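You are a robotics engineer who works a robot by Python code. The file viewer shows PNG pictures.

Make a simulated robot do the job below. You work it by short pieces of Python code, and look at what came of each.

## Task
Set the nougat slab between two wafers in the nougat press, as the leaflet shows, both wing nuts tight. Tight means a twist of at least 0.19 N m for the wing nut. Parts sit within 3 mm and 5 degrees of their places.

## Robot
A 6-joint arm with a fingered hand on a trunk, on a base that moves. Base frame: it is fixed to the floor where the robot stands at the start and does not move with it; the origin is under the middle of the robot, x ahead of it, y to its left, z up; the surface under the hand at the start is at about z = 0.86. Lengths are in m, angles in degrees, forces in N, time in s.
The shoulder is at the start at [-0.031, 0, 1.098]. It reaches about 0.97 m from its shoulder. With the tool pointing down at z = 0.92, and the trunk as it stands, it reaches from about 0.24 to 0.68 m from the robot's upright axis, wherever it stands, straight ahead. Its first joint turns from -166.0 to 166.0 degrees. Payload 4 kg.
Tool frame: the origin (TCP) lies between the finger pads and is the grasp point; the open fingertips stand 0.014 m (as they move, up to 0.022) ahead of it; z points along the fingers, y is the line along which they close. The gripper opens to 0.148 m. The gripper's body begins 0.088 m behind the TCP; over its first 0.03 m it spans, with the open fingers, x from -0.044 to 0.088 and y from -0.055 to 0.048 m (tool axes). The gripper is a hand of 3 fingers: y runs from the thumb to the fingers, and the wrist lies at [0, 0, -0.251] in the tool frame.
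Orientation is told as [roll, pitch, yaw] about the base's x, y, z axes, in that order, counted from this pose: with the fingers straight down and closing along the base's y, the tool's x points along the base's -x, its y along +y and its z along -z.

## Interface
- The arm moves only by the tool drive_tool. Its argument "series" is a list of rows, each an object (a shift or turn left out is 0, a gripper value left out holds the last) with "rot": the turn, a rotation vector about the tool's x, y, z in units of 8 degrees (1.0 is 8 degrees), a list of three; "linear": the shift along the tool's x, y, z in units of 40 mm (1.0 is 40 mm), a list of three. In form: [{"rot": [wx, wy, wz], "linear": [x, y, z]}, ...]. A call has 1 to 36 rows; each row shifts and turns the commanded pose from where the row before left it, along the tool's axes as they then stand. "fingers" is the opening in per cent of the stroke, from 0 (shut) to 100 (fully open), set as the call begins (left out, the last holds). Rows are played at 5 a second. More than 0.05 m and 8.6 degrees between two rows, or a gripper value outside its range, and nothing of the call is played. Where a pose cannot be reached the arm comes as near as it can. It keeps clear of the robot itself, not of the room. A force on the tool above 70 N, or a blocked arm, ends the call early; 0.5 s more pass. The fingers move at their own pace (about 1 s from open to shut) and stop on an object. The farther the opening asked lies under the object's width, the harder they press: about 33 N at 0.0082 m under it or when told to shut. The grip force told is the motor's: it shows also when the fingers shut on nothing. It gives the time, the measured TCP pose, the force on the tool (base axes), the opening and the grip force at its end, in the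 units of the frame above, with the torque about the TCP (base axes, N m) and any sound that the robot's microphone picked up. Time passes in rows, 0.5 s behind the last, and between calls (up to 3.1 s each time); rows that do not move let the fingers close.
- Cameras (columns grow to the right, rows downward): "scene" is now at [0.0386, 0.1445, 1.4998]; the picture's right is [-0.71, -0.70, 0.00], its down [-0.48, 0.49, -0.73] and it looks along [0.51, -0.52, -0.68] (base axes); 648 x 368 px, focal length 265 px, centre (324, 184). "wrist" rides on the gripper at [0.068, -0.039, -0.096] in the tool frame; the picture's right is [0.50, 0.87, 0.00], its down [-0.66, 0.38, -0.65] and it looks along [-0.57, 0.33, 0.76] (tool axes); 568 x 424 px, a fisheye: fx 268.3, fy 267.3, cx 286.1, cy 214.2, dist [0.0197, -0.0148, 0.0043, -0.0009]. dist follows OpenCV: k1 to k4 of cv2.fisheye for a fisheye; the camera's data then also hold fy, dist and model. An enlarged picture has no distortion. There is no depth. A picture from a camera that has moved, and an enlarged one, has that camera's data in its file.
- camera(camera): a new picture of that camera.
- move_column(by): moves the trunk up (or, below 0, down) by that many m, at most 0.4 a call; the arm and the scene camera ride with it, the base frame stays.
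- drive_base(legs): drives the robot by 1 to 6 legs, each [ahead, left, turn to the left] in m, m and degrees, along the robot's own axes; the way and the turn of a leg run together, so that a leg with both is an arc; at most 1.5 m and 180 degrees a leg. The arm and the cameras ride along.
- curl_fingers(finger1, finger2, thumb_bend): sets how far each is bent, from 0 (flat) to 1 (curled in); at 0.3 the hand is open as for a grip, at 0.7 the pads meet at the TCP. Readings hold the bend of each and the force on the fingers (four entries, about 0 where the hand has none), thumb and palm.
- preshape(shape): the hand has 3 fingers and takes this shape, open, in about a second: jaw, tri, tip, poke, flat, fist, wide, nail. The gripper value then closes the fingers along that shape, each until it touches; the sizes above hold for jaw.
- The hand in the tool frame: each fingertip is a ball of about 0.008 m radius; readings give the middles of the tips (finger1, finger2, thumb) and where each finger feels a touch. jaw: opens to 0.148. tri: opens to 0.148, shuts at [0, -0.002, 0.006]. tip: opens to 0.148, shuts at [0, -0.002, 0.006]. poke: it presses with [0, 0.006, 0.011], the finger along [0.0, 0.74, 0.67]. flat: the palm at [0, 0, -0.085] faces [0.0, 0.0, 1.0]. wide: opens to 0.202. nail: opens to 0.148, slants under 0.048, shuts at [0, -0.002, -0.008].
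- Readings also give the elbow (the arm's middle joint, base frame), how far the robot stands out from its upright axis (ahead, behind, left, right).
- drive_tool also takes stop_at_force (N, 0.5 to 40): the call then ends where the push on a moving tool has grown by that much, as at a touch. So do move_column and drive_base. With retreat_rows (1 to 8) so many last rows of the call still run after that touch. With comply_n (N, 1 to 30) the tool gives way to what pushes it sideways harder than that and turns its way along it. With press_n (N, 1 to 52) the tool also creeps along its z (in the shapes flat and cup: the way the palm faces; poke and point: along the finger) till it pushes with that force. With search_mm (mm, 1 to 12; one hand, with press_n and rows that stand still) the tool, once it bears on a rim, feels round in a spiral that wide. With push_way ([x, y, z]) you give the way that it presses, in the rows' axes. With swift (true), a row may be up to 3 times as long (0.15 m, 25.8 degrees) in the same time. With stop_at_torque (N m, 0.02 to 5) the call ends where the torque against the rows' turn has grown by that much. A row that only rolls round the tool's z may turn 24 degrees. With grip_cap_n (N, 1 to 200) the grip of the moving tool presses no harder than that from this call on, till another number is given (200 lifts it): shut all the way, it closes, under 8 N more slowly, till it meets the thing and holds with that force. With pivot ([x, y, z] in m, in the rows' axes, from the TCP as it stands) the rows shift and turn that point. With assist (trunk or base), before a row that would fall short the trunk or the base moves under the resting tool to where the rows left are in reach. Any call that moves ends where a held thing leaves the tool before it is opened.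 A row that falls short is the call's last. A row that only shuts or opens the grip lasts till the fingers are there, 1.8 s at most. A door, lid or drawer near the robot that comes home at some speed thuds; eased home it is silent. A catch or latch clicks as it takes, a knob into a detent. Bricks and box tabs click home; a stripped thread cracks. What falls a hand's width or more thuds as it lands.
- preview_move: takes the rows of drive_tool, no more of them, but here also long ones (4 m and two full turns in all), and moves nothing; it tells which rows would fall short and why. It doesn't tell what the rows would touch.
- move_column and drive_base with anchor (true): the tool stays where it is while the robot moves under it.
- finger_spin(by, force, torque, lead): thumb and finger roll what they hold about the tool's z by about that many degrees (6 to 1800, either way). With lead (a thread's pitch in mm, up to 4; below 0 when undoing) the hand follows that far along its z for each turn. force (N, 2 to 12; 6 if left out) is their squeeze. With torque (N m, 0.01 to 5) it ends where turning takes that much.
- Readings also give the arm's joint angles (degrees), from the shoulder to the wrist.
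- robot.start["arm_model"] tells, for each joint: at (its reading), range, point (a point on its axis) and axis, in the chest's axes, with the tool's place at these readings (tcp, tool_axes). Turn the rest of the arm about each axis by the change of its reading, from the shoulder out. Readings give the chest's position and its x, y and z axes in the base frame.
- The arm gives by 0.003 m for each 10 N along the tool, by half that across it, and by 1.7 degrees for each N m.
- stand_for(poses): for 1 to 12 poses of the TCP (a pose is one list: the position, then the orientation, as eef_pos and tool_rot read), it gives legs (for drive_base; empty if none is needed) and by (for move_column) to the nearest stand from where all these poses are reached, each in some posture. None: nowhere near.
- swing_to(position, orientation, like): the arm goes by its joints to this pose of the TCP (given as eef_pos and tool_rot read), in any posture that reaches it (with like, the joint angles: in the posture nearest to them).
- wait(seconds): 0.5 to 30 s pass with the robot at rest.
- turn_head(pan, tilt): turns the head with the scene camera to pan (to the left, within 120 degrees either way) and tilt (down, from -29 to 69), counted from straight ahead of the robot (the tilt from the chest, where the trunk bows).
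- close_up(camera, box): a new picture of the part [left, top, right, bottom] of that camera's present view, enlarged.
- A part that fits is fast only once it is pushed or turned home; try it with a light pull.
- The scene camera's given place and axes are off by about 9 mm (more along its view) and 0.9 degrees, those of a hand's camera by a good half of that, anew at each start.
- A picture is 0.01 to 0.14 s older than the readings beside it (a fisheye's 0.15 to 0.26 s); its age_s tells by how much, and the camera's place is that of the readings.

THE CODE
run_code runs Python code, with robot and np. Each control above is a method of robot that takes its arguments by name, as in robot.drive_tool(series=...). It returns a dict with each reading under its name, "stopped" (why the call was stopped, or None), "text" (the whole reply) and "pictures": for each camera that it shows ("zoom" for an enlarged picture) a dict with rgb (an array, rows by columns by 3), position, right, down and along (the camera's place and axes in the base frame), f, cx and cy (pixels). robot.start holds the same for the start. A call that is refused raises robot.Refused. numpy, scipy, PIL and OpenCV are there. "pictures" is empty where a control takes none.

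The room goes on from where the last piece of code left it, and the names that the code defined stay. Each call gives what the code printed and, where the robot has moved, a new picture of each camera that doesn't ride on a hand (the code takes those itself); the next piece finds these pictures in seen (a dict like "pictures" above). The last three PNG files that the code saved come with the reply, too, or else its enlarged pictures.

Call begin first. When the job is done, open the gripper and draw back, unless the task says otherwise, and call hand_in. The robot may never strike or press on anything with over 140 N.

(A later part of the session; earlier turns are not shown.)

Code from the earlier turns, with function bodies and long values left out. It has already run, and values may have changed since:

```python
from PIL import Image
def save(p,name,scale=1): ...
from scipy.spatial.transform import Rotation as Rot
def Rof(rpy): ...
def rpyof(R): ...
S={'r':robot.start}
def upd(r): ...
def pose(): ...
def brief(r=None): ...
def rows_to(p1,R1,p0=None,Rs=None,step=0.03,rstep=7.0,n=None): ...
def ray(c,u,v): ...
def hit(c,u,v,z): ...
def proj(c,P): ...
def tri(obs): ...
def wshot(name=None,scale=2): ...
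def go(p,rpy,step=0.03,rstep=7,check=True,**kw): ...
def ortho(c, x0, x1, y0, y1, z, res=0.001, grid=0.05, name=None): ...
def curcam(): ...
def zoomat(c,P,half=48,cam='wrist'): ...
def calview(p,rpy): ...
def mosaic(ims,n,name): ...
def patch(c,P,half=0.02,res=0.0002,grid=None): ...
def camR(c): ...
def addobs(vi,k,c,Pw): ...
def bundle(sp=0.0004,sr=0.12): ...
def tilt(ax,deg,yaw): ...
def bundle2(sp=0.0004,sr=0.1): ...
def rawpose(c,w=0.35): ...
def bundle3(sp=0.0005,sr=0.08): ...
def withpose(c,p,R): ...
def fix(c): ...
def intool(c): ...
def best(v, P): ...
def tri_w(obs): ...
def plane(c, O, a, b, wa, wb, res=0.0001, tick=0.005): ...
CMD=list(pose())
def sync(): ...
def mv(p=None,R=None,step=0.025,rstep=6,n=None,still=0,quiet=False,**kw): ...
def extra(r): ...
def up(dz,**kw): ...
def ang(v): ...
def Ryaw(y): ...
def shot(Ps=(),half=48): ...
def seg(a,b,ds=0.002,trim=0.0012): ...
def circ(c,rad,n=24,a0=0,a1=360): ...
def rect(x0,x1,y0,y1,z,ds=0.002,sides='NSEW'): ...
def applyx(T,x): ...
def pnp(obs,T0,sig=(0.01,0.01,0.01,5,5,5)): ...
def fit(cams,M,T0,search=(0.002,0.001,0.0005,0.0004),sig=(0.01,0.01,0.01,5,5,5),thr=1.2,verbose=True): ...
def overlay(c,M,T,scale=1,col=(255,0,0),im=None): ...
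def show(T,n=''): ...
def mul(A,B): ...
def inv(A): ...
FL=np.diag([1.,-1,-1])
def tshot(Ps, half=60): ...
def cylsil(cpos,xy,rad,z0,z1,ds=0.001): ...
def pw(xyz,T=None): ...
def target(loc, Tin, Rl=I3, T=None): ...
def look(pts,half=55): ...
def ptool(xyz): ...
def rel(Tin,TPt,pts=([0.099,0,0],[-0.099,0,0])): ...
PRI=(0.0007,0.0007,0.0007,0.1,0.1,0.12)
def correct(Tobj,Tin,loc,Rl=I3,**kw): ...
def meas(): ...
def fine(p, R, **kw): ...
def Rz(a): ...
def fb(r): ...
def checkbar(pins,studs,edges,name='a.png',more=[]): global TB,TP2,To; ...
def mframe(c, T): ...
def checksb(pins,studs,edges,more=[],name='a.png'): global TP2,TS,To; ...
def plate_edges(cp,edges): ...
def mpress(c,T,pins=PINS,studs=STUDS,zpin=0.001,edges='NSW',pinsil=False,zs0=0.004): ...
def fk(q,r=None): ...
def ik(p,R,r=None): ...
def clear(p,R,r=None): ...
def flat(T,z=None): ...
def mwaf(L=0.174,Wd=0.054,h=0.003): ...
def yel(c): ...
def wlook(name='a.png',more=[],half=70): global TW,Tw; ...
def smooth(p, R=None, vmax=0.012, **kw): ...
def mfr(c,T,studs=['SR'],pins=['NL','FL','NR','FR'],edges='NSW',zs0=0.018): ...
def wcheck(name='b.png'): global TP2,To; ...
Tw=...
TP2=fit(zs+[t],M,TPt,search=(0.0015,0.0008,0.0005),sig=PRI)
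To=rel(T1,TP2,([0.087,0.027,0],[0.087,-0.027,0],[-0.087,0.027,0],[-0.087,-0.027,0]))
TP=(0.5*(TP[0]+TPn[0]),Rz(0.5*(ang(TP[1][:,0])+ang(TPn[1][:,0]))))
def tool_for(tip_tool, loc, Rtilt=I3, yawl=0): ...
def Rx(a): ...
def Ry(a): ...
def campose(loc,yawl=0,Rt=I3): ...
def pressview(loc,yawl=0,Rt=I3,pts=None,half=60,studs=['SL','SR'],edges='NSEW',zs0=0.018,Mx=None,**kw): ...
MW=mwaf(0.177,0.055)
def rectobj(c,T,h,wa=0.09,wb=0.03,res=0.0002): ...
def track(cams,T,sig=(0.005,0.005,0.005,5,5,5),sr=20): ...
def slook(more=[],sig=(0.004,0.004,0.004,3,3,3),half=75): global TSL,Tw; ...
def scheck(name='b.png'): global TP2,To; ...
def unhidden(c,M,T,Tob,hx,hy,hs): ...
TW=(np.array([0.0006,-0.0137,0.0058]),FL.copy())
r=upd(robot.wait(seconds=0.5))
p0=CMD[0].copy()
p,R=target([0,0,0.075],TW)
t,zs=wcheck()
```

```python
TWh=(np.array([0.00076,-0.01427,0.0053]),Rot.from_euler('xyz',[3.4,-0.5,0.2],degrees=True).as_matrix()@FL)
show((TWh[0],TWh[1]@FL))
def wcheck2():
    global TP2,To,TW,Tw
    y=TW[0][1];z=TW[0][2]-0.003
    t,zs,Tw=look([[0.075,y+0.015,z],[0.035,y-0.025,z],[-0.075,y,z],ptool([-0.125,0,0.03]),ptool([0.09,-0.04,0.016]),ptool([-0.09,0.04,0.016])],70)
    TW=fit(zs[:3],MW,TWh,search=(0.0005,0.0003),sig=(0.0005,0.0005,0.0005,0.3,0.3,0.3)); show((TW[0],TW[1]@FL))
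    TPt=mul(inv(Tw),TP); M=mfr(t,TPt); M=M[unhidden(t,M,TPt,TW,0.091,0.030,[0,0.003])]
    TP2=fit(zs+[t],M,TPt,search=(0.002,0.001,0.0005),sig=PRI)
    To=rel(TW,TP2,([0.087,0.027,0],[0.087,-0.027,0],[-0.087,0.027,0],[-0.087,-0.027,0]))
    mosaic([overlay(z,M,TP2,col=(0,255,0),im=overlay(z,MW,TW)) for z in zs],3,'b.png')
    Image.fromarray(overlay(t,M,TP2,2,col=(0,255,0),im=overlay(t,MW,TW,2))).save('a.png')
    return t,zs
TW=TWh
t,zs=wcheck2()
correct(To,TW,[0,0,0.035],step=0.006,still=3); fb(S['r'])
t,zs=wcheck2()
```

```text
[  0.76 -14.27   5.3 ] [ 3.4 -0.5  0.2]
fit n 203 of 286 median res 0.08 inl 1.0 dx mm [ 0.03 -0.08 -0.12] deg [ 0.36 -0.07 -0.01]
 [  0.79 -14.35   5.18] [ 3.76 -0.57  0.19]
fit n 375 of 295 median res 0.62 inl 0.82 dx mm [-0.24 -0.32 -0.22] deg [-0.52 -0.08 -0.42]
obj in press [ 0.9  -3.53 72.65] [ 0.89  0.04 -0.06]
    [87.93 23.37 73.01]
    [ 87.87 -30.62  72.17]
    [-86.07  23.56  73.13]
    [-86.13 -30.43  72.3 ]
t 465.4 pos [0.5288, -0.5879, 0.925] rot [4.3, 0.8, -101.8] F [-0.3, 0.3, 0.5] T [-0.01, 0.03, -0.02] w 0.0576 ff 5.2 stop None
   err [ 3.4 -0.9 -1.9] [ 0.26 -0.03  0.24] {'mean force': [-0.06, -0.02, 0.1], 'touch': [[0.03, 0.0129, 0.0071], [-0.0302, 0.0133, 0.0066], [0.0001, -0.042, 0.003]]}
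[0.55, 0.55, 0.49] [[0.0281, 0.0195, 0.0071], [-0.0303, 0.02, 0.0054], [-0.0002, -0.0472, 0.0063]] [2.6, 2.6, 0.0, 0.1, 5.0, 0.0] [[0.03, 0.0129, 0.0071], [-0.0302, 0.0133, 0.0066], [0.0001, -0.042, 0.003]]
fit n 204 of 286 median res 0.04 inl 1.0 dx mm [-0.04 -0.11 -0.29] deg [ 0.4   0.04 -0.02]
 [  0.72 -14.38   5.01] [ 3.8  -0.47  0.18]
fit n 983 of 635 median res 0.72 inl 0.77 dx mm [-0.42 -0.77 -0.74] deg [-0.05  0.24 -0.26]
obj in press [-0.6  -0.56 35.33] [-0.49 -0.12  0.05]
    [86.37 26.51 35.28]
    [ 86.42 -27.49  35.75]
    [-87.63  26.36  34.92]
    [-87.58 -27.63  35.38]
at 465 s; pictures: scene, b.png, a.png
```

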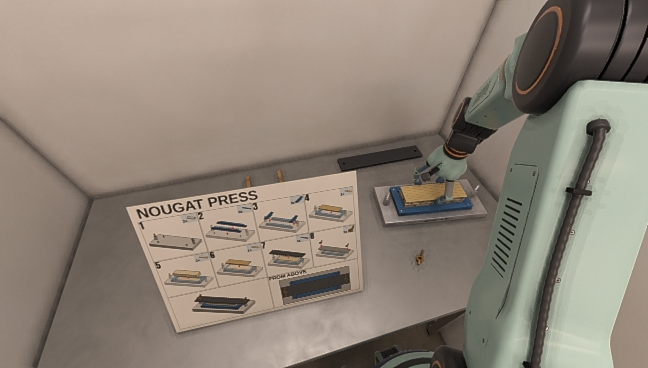

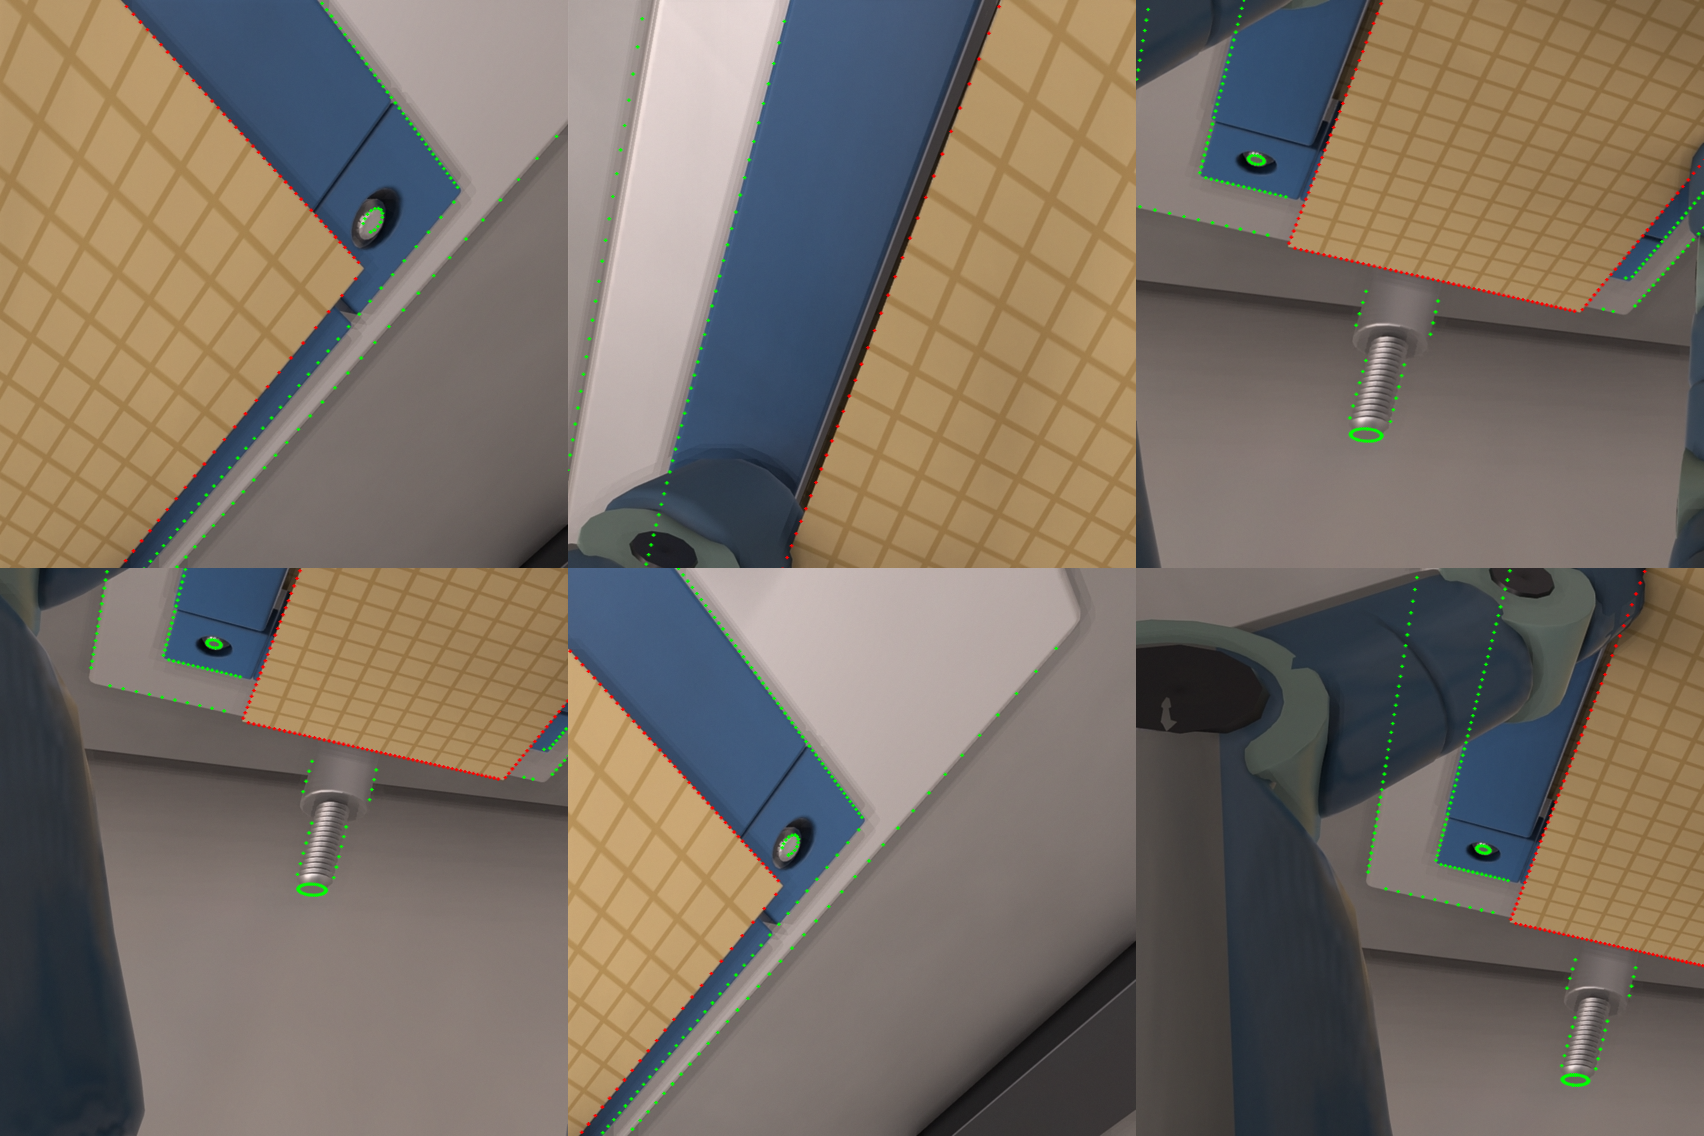

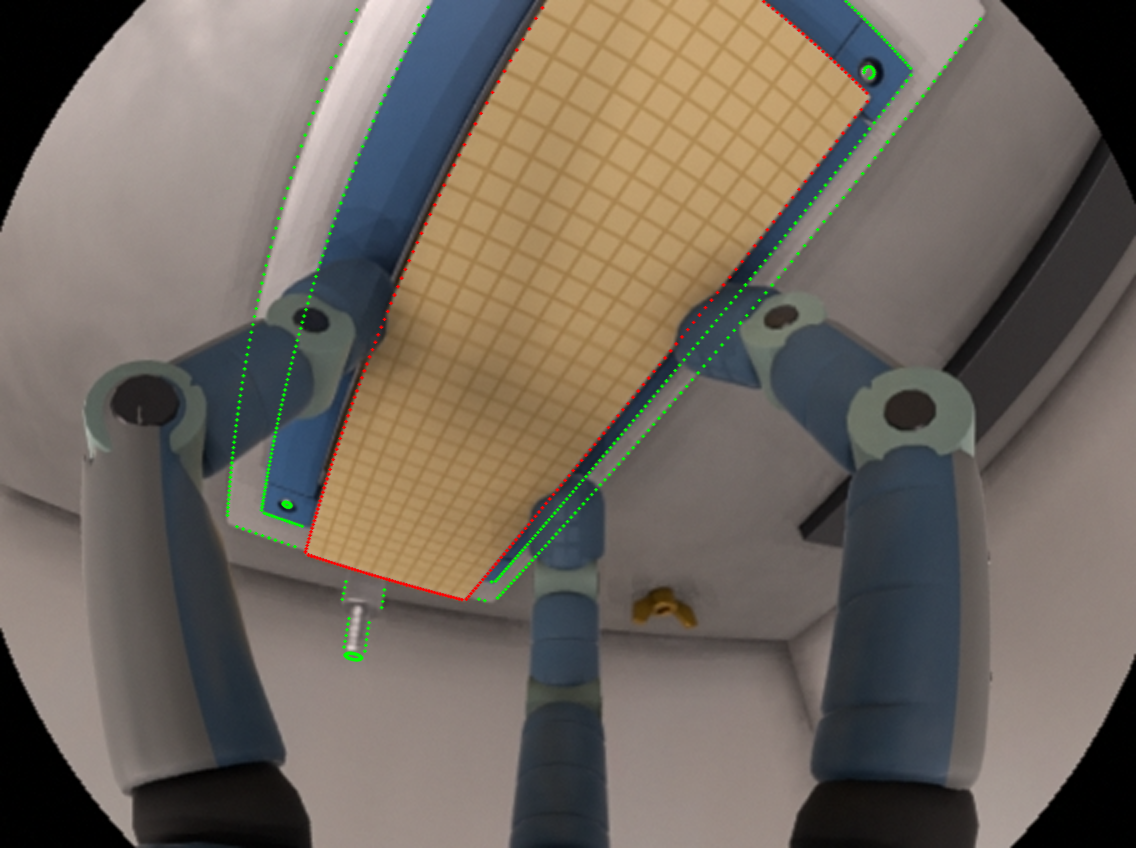

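```python
correct(To,TW,[0,0,0.0295],Rx(-0.4),step=0.002,still=3); fb(S['r'])
t,zs=wcheck2()
for k in range(4):
    r=up(-0.0008,still=3,quiet=True); print(r['eef_pos'],r['mean force'],r['finger forces'])
    if r['mean force'][2]>0.6: break
t,zs=wcheck2()
```

```text
t 466.9 pos [0.5291, -0.5877, 0.9205] rot [4.3, 0.8, -101.8] F [0.4, -0.3, 0.4] T [-0.01, -0.02, 0.0] w 0.0575 ff 4.7 stop None
   err [ 4.1 -1.5 -0.5] [ 0.36 -0.14  0.29] {'mean force': [-0.57, 0.23, 0.43], 'touch': [[0.0296, 0.0135, 0.0075], [-0.0303, 0.012, 0.0061], [-0.0001, -0.042, 0.0029]]}
[0.55, 0.55, 0.49] [[0.0281, 0.0195, 0.0071], [-0.0303, 0.02, 0.0054], [-0.0002, -0.0472, 0.0063]] [2.5, 2.4, 0.0, 0.0, 5.0, 0.0] [[0.0296, 0.0135, 0.0075], [-0.0303, 0.012, 0.0061], [-0.0001, -0.042, 0.0029]]
fit n 205 of 286 median res 0.03 inl 1.0 dx mm [-0.01 -0.4  -0.33] deg [ 0.53  0.   -0.01]
 [  0.75 -14.67   4.97] [ 3.93 -0.5   0.18]
fit n 1130 of 670 median res 0.88 inl 0.78 dx mm [ 0.05 -0.1  -1.19] deg [-0.22  0.14 -0.22]
obj in press [-0.73  0.2  29.69] [-0.21 -0.17  0.07]
    [86.24 27.31 29.85]
    [ 86.31 -26.69  30.05]
    [-87.76  27.09  29.34]
    [-87.69 -26.91  29.54]
[0.529, -0.5877, 0.9205] [-0.11, -0.26, 0.31] [2.6, 2.4, 0.0, 0.0, 4.9, 0.0]
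[0.5282, -0.5875, 0.9193] [-0.17, -0.28, 0.68] [2.5, 2.7, 0.0, 0.0, 5.0, 0.0]
fit n 205 of 286 median res 0.03 inl 1.0 dx mm [-0.03 -0.39 -0.35] deg [ 0.55  0.01 -0.03]
 [  0.73 -14.66   4.95] [ 3.95 -0.5   0.17]
fit n 1151 of 671 median res 0.89 inl 0.78 dx mm [-0.58 -0.46 -0.89] deg [-0.21  0.17 -0.26]
obj in press [-0.27  0.13 28.84] [-0.2  -0.16  0.08]
    [86.69 27.25 28.98]
    [ 86.77 -26.74  29.17]
    [-87.31  27.01  28.5 ]
    [-87.23 -26.99  28.7 ]
at 469 s; pictures: scene, b.png, a.png
```

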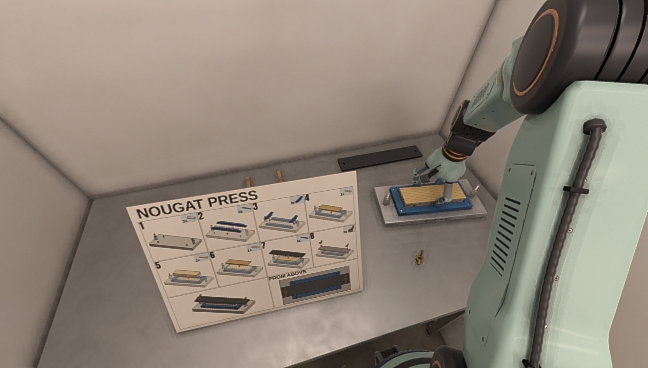

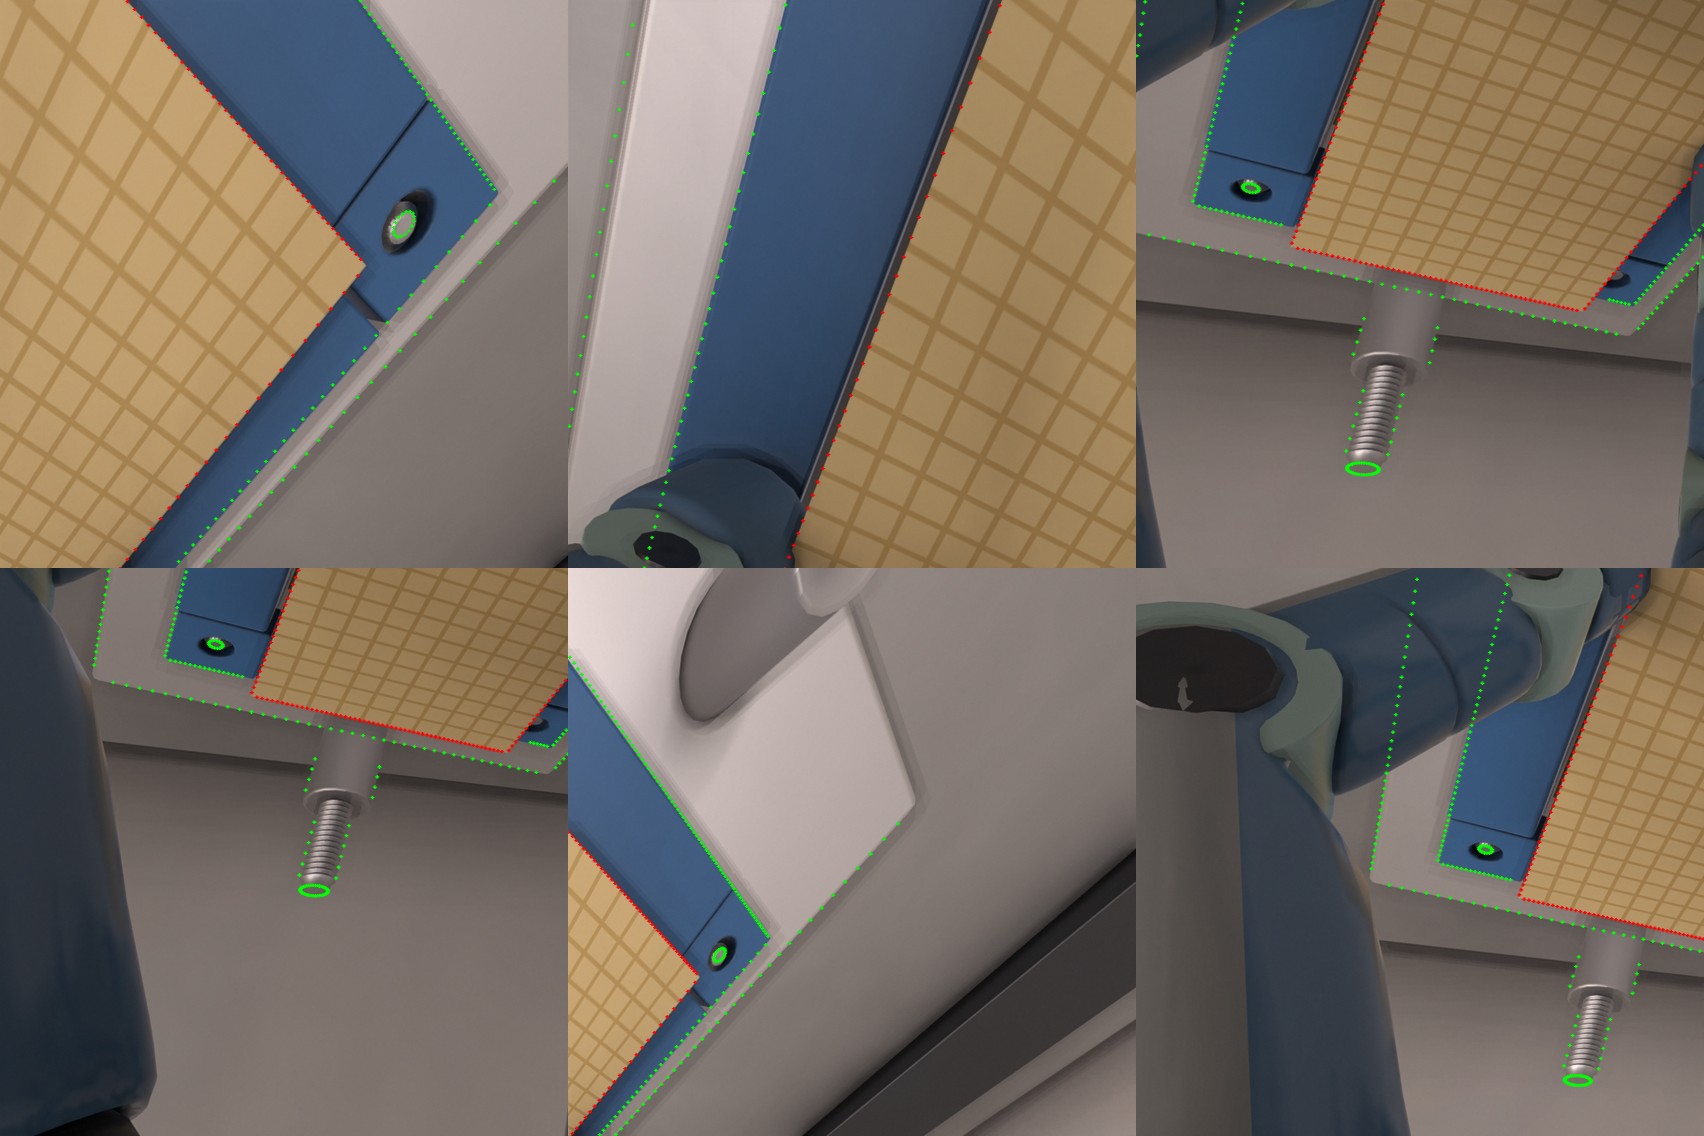

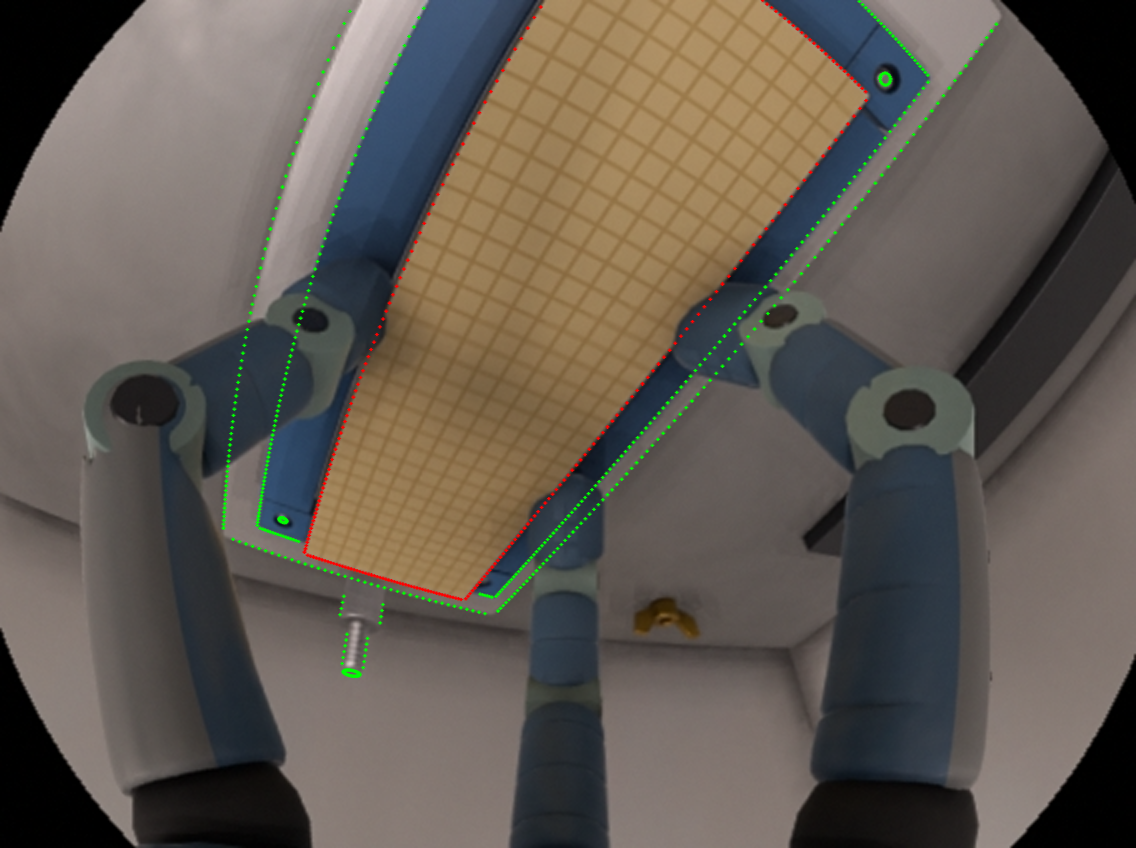

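```python
for k in range(3):
    r=up(-0.0007,still=4,quiet=True); print(r['eef_pos'],r['mean force'],r['finger forces'],r['touch'])
    if r['mean force'][2]>1.2: break
t,zs=wcheck2()
```

```text
[0.5286, -0.5872, 0.9179] [-0.43, 0.04, 0.83] [2.6, 2.6, 0.1, 0.0, 4.7, 0.0] [[0.0285, 0.0133, 0.0066], [-0.0299, 0.0131, 0.0057], [0.0001, -0.0417, 0.0027]]
[0.5276, -0.5871, 0.917] [0.49, 0.11, 2.03] [1.1, 0.7, 0.0, 0.0, 3.9, 0.0] [[0.0274, 0.0127, 0.0047], [-0.0308, 0.0122, 0.0067], [-0.0018, -0.0465, 0.0075]]
fit n 113 of 286 median res 0.18 inl 0.98 dx mm [-0.42 -0.41 -0.69] deg [-0.26  0.28 -0.06]
 [  0.34 -14.68   4.61] [ 3.14 -0.22  0.15]
fit n 1134 of 677 median res 1.04 inl 0.77 dx mm [-0.79 -0.59 -0.7 ] deg [-0.24  0.21 -0.32]
obj in press [-0.56  1.07 27.66] [-0.86 -0.4   0.09]
    [86.4  28.21 27.87]
    [ 86.48 -25.78  28.68]
    [-87.6   27.93  26.65]
    [-87.51 -26.06  27.46]
at 472 s; pictures: scene, b.png, a.png
```

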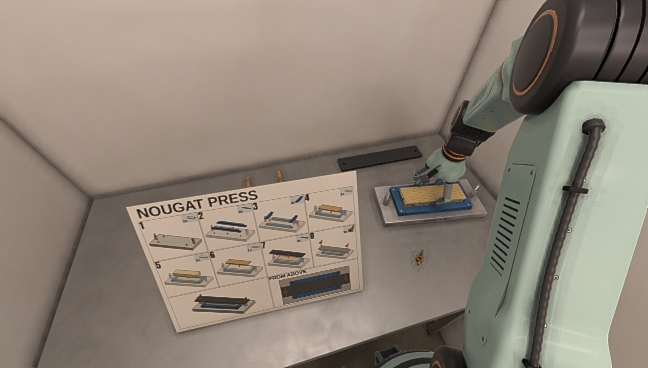

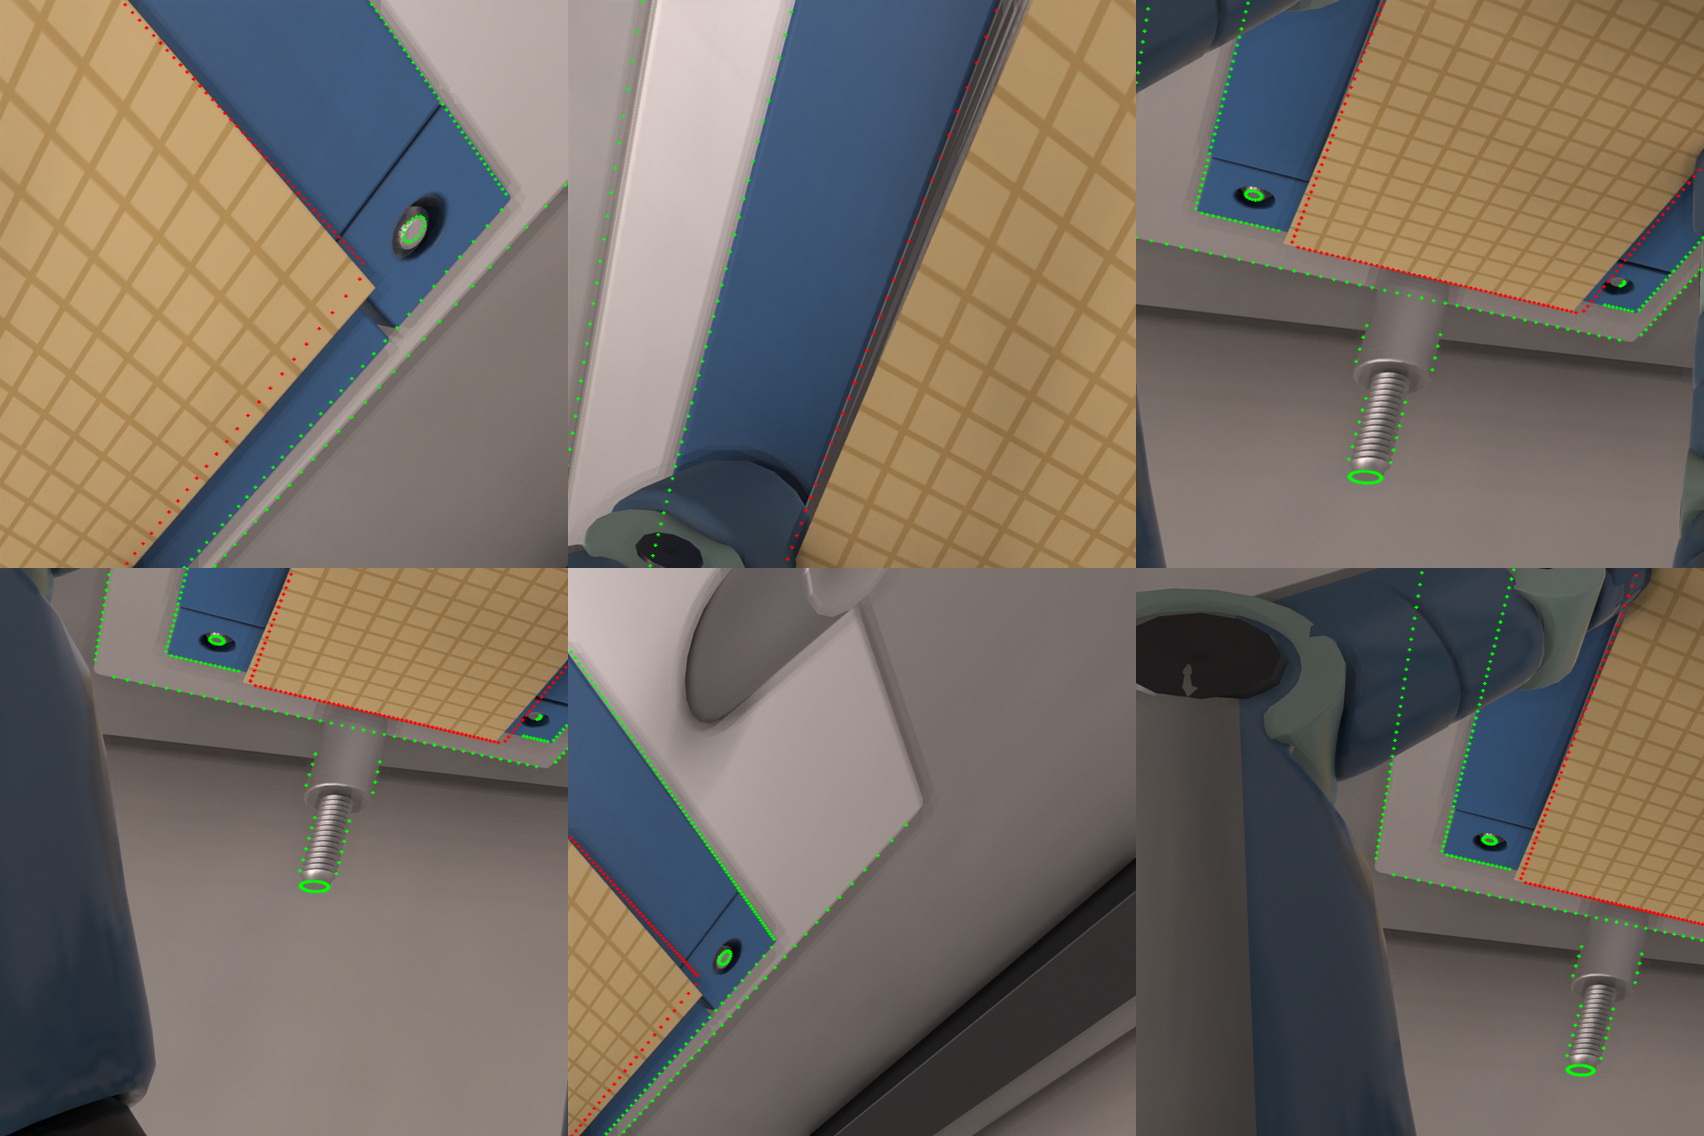

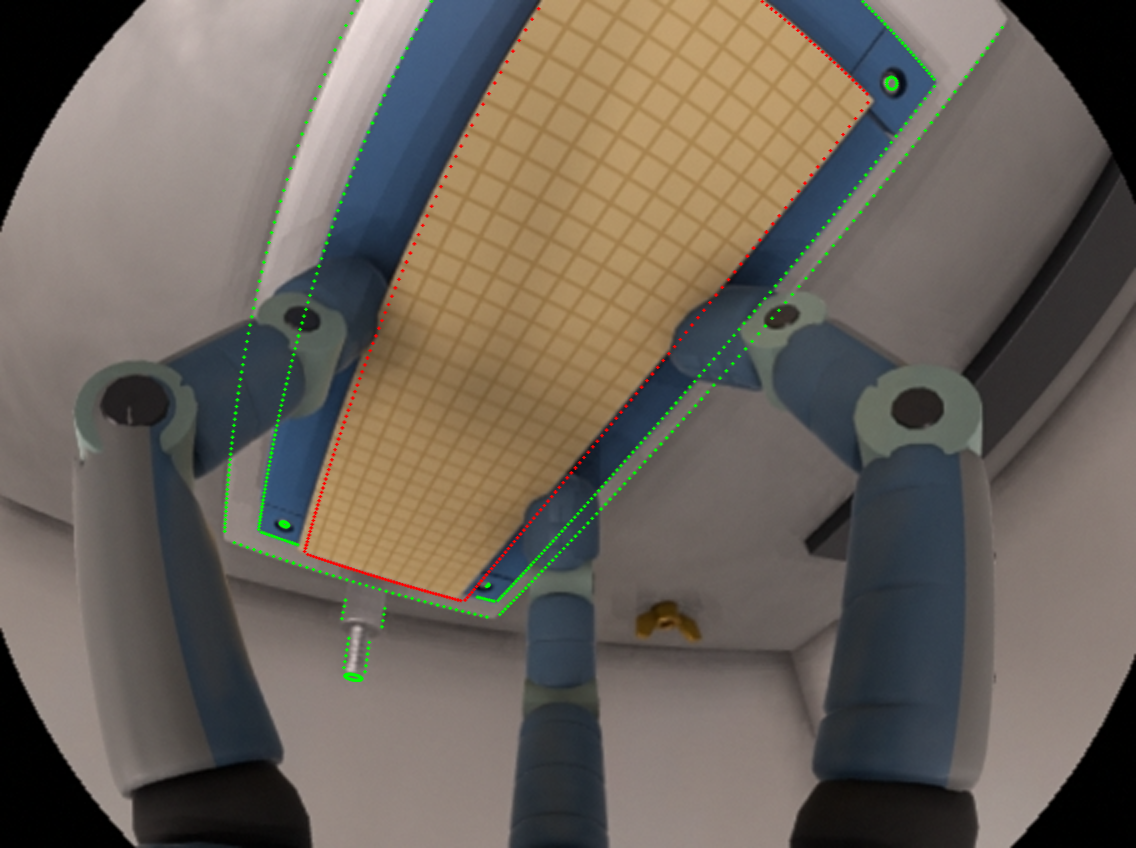

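```python
TWh=(TW[0],Rz(1.5)@TW[1])
TWh=fit(zs[:3],MW,TWh,search=(0.0015,0.0008,0.0004),sig=(0.002,0.002,0.001,1,1,2)); show((TWh[0],TWh[1]@FL))
t,zs=wcheck2()
```

```text
fit n 206 of 286 median res 0.26 inl 1.0 dx mm [0.07 0.75 0.17] deg [ 0.9  -0.16 -0.09]
 [  0.41 -13.93   4.78] [ 4.04 -0.41  1.55]
fit n 186 of 286 median res 0.29 inl 1.0 dx mm [-0.04 -0.   -0.09] deg [0.01 0.08 0.02]
 [  0.37 -13.93   4.69] [ 4.05 -0.33  1.57]
fit n 1178 of 683 median res 0.89 inl 0.77 dx mm [-0.27 -0.71 -1.  ] deg [-0.15  0.11 -0.23]
obj in press [-0.56  0.38 27.78] [ 0.08 -0.43 -1.32]
    [87.03 25.36 28.46]
    [ 85.79 -28.62  28.39]
    [-86.92  29.38  27.17]
    [-88.16 -24.61  27.09]
at 472 s; pictures: b.png, a.png
```

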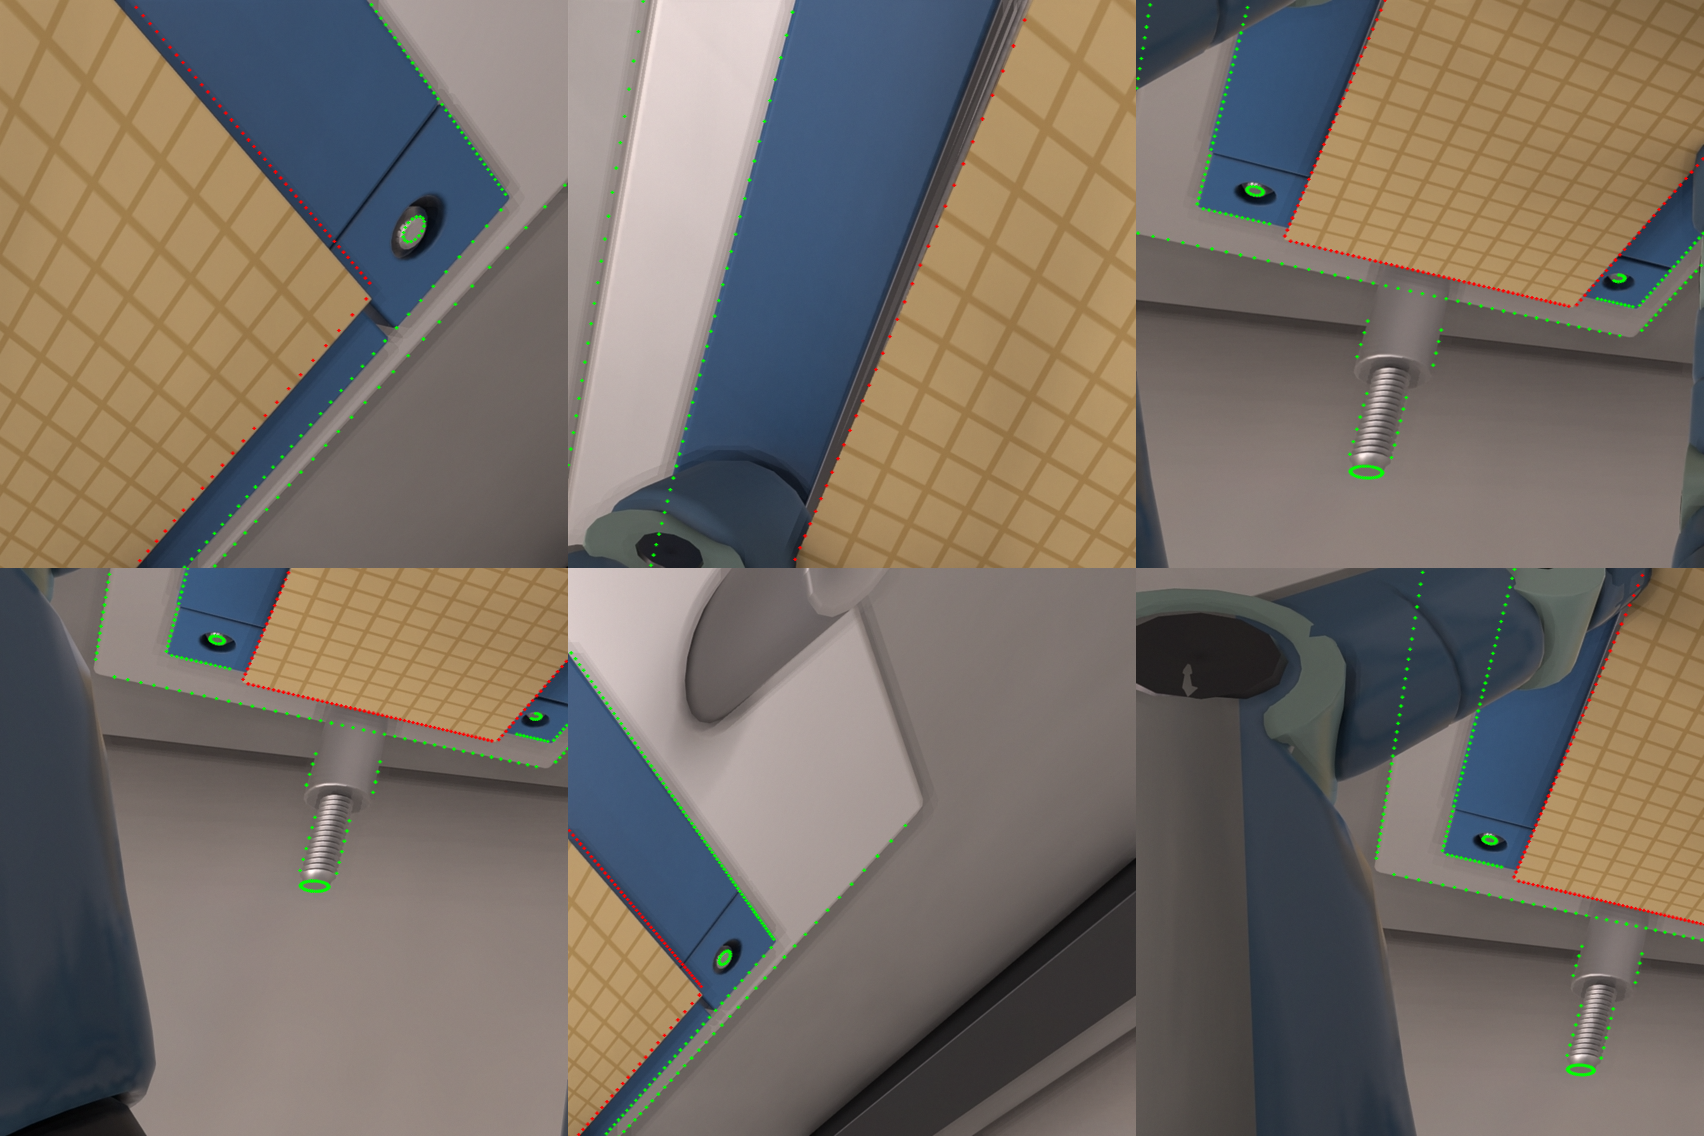

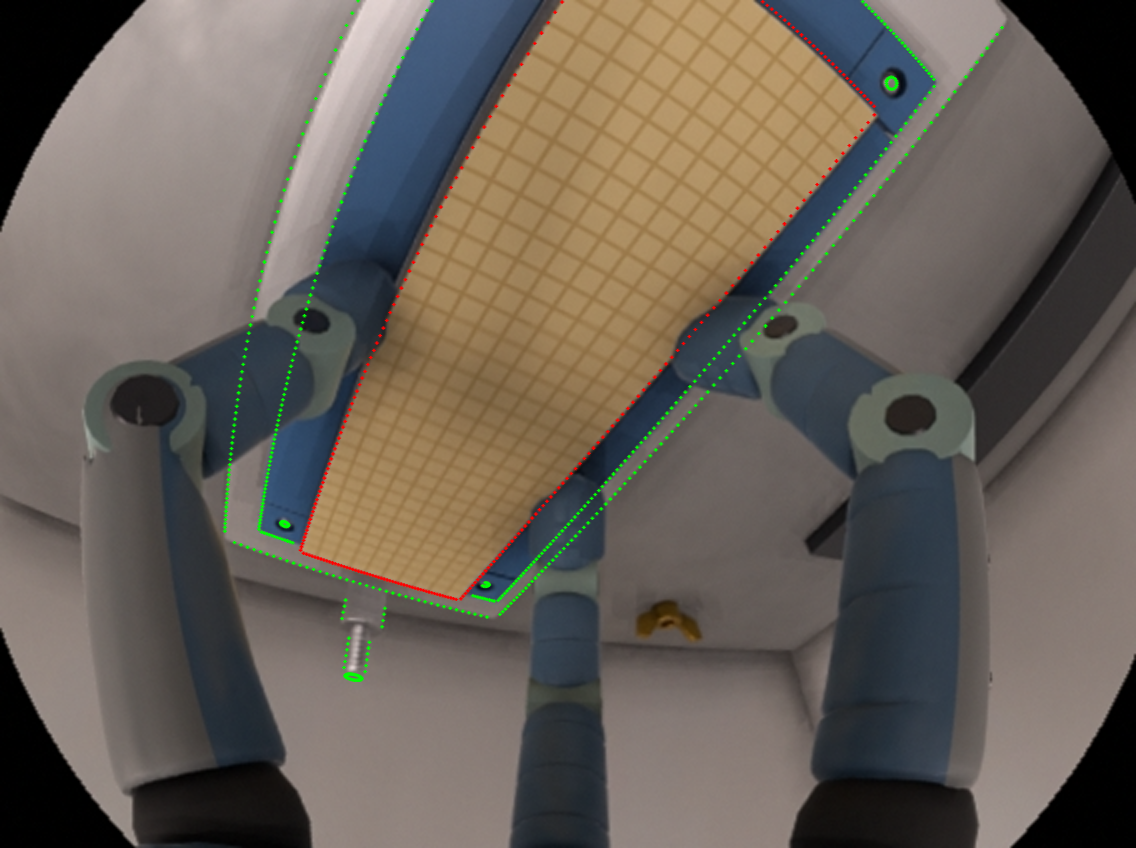

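```python
r=upd(robot.wait(seconds=1)); fb(r); brief(r)
t,zs=wlook(); TWh=TW
t,zs=wcheck2()
```

```text
[0.56, 0.55, 0.5] [[0.027, 0.02, 0.0074], [-0.0281, 0.0204, 0.0067], [0.0007, -0.0475, 0.007]] [1.6, 0.5, 0.1, 0.0, 5.4, 0.0] [[0.0268, 0.0139, 0.0074], [-0.0295, 0.0131, 0.0073], [-0.0013, -0.046, 0.0101]]
t 472.6 pos [0.5282, -0.5869, 0.9176] rot [3.8, 0.8, -101.8] F [-1.2, -0.4, 3.3] T [0.0, 0.18, 0.0] w 0.0565 ff 3.9 stop None
fit n 208 of 286 median res 0.04 inl 1.0 dx mm [0.12 0.16 0.11] deg [-0.16 -0.06  0.02]
 [ -0.75 -13.78   5.13] [4.64 0.2  0.63]
fit n 210 of 286 median res 0.03 inl 1.0 dx mm [-0.    0.01 -0.  ] deg [-0.02 -0.   -0.01]
 [ -0.75 -13.78   5.13] [4.62 0.2  0.62]
fit n 1169 of 680 median res 0.93 inl 0.79 dx mm [ 0.15 -0.45 -0.76] deg [-0.16  0.19 -0.26]
obj in press [-1.75  0.12 27.67] [ 0.94 -0.86 -0.38]
    [85.4  26.54 29.41]
    [ 85.06 -27.45  28.53]
    [-88.57  27.69  26.81]
    [-88.91 -26.31  25.93]
at 473 s; pictures: scene, b.png, a.png
```

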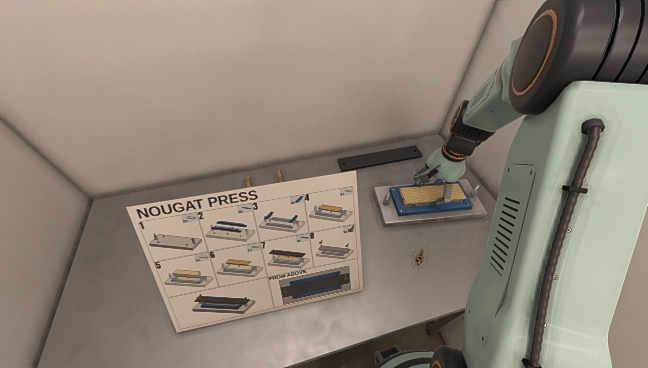

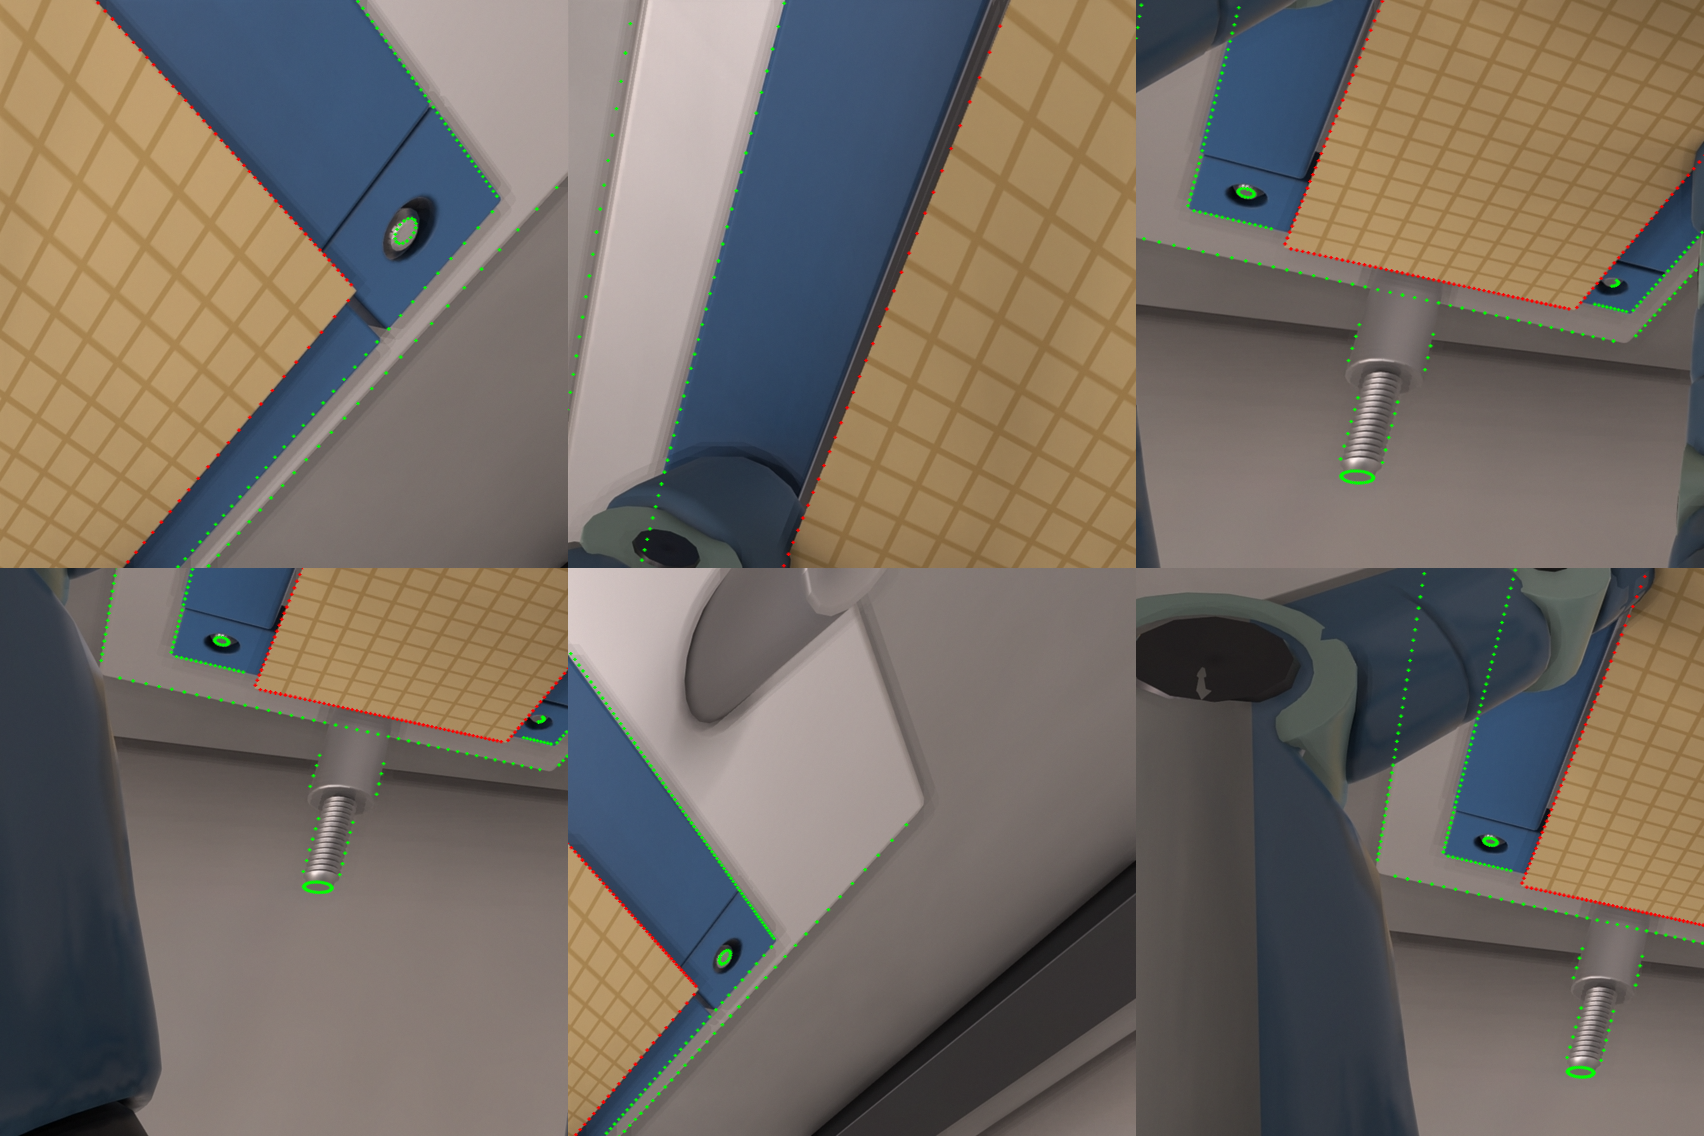

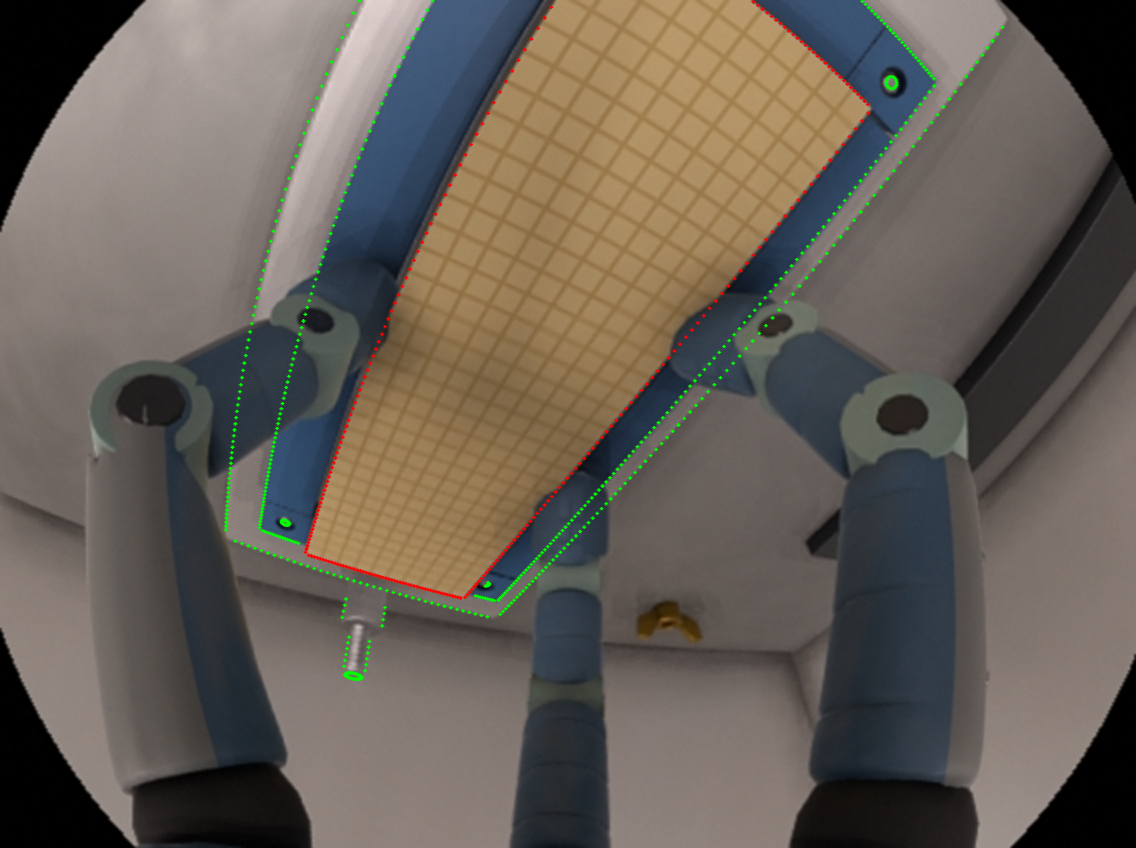

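```python
r=up(0.0022,still=5); fb(r)
t,zs=wlook(); TWh=TW
t,zs=wcheck2()
```

```text
t 473.8 pos [0.5279, -0.5878, 0.918] rot [4.2, 0.8, -101.8] F [-0.5, 0.0, -1.6] T [-0.01, -0.04, -0.02] w 0.0563 ff 2.4 stop None
   err [ 2.9 -1.6 -2.2] [ 0.38 -0.05  0.29] {'mean force': [-0.57, 0.07, -0.37], 'touch': [[0.0271, 0.014, 0.0065], [-0.0293, 0.0136, 0.0061], [-0.0002, -0.0404, 0.0036]]}
[0.56, 0.55, 0.5] [[0.027, 0.02, 0.0074], [-0.0281, 0.0204, 0.0067], [-0.0003, -0.0466, 0.0074]] [1.7, 0.6, 0.1, 0.0, 2.9, 0.0] [[0.0271, 0.014, 0.0065], [-0.0293, 0.0136, 0.0061], [-0.0002, -0.0404, 0.0036]]
fit n 203 of 286 median res 0.04 inl 1.0 dx mm [0.13 0.15 0.13] deg [-0.2  -0.09  0.04]
 [ -0.76 -13.51   5.12] [4.82 0.17 0.4 ]
fit n 203 of 286 median res 0.04 inl 1.0 dx mm [-0.    0.   -0.01] deg [-0.01  0.   -0.01]
 [ -0.76 -13.51   5.11] [4.81 0.17 0.39]
fit n 1140 of 672 median res 0.97 inl 0.8 dx mm [-0.81 -0.87 -0.19] deg [-0.19  0.16 -0.27]
obj in press [-1.88 -1.12 28.52] [ 0.81 -0.84 -0.11]
    [85.15 25.71 30.18]
    [ 85.06 -28.28  29.42]
    [-88.83  26.04  27.63]
    [-88.92 -27.96  26.86]
at 474 s; pictures: scene, b.png, a.png
```

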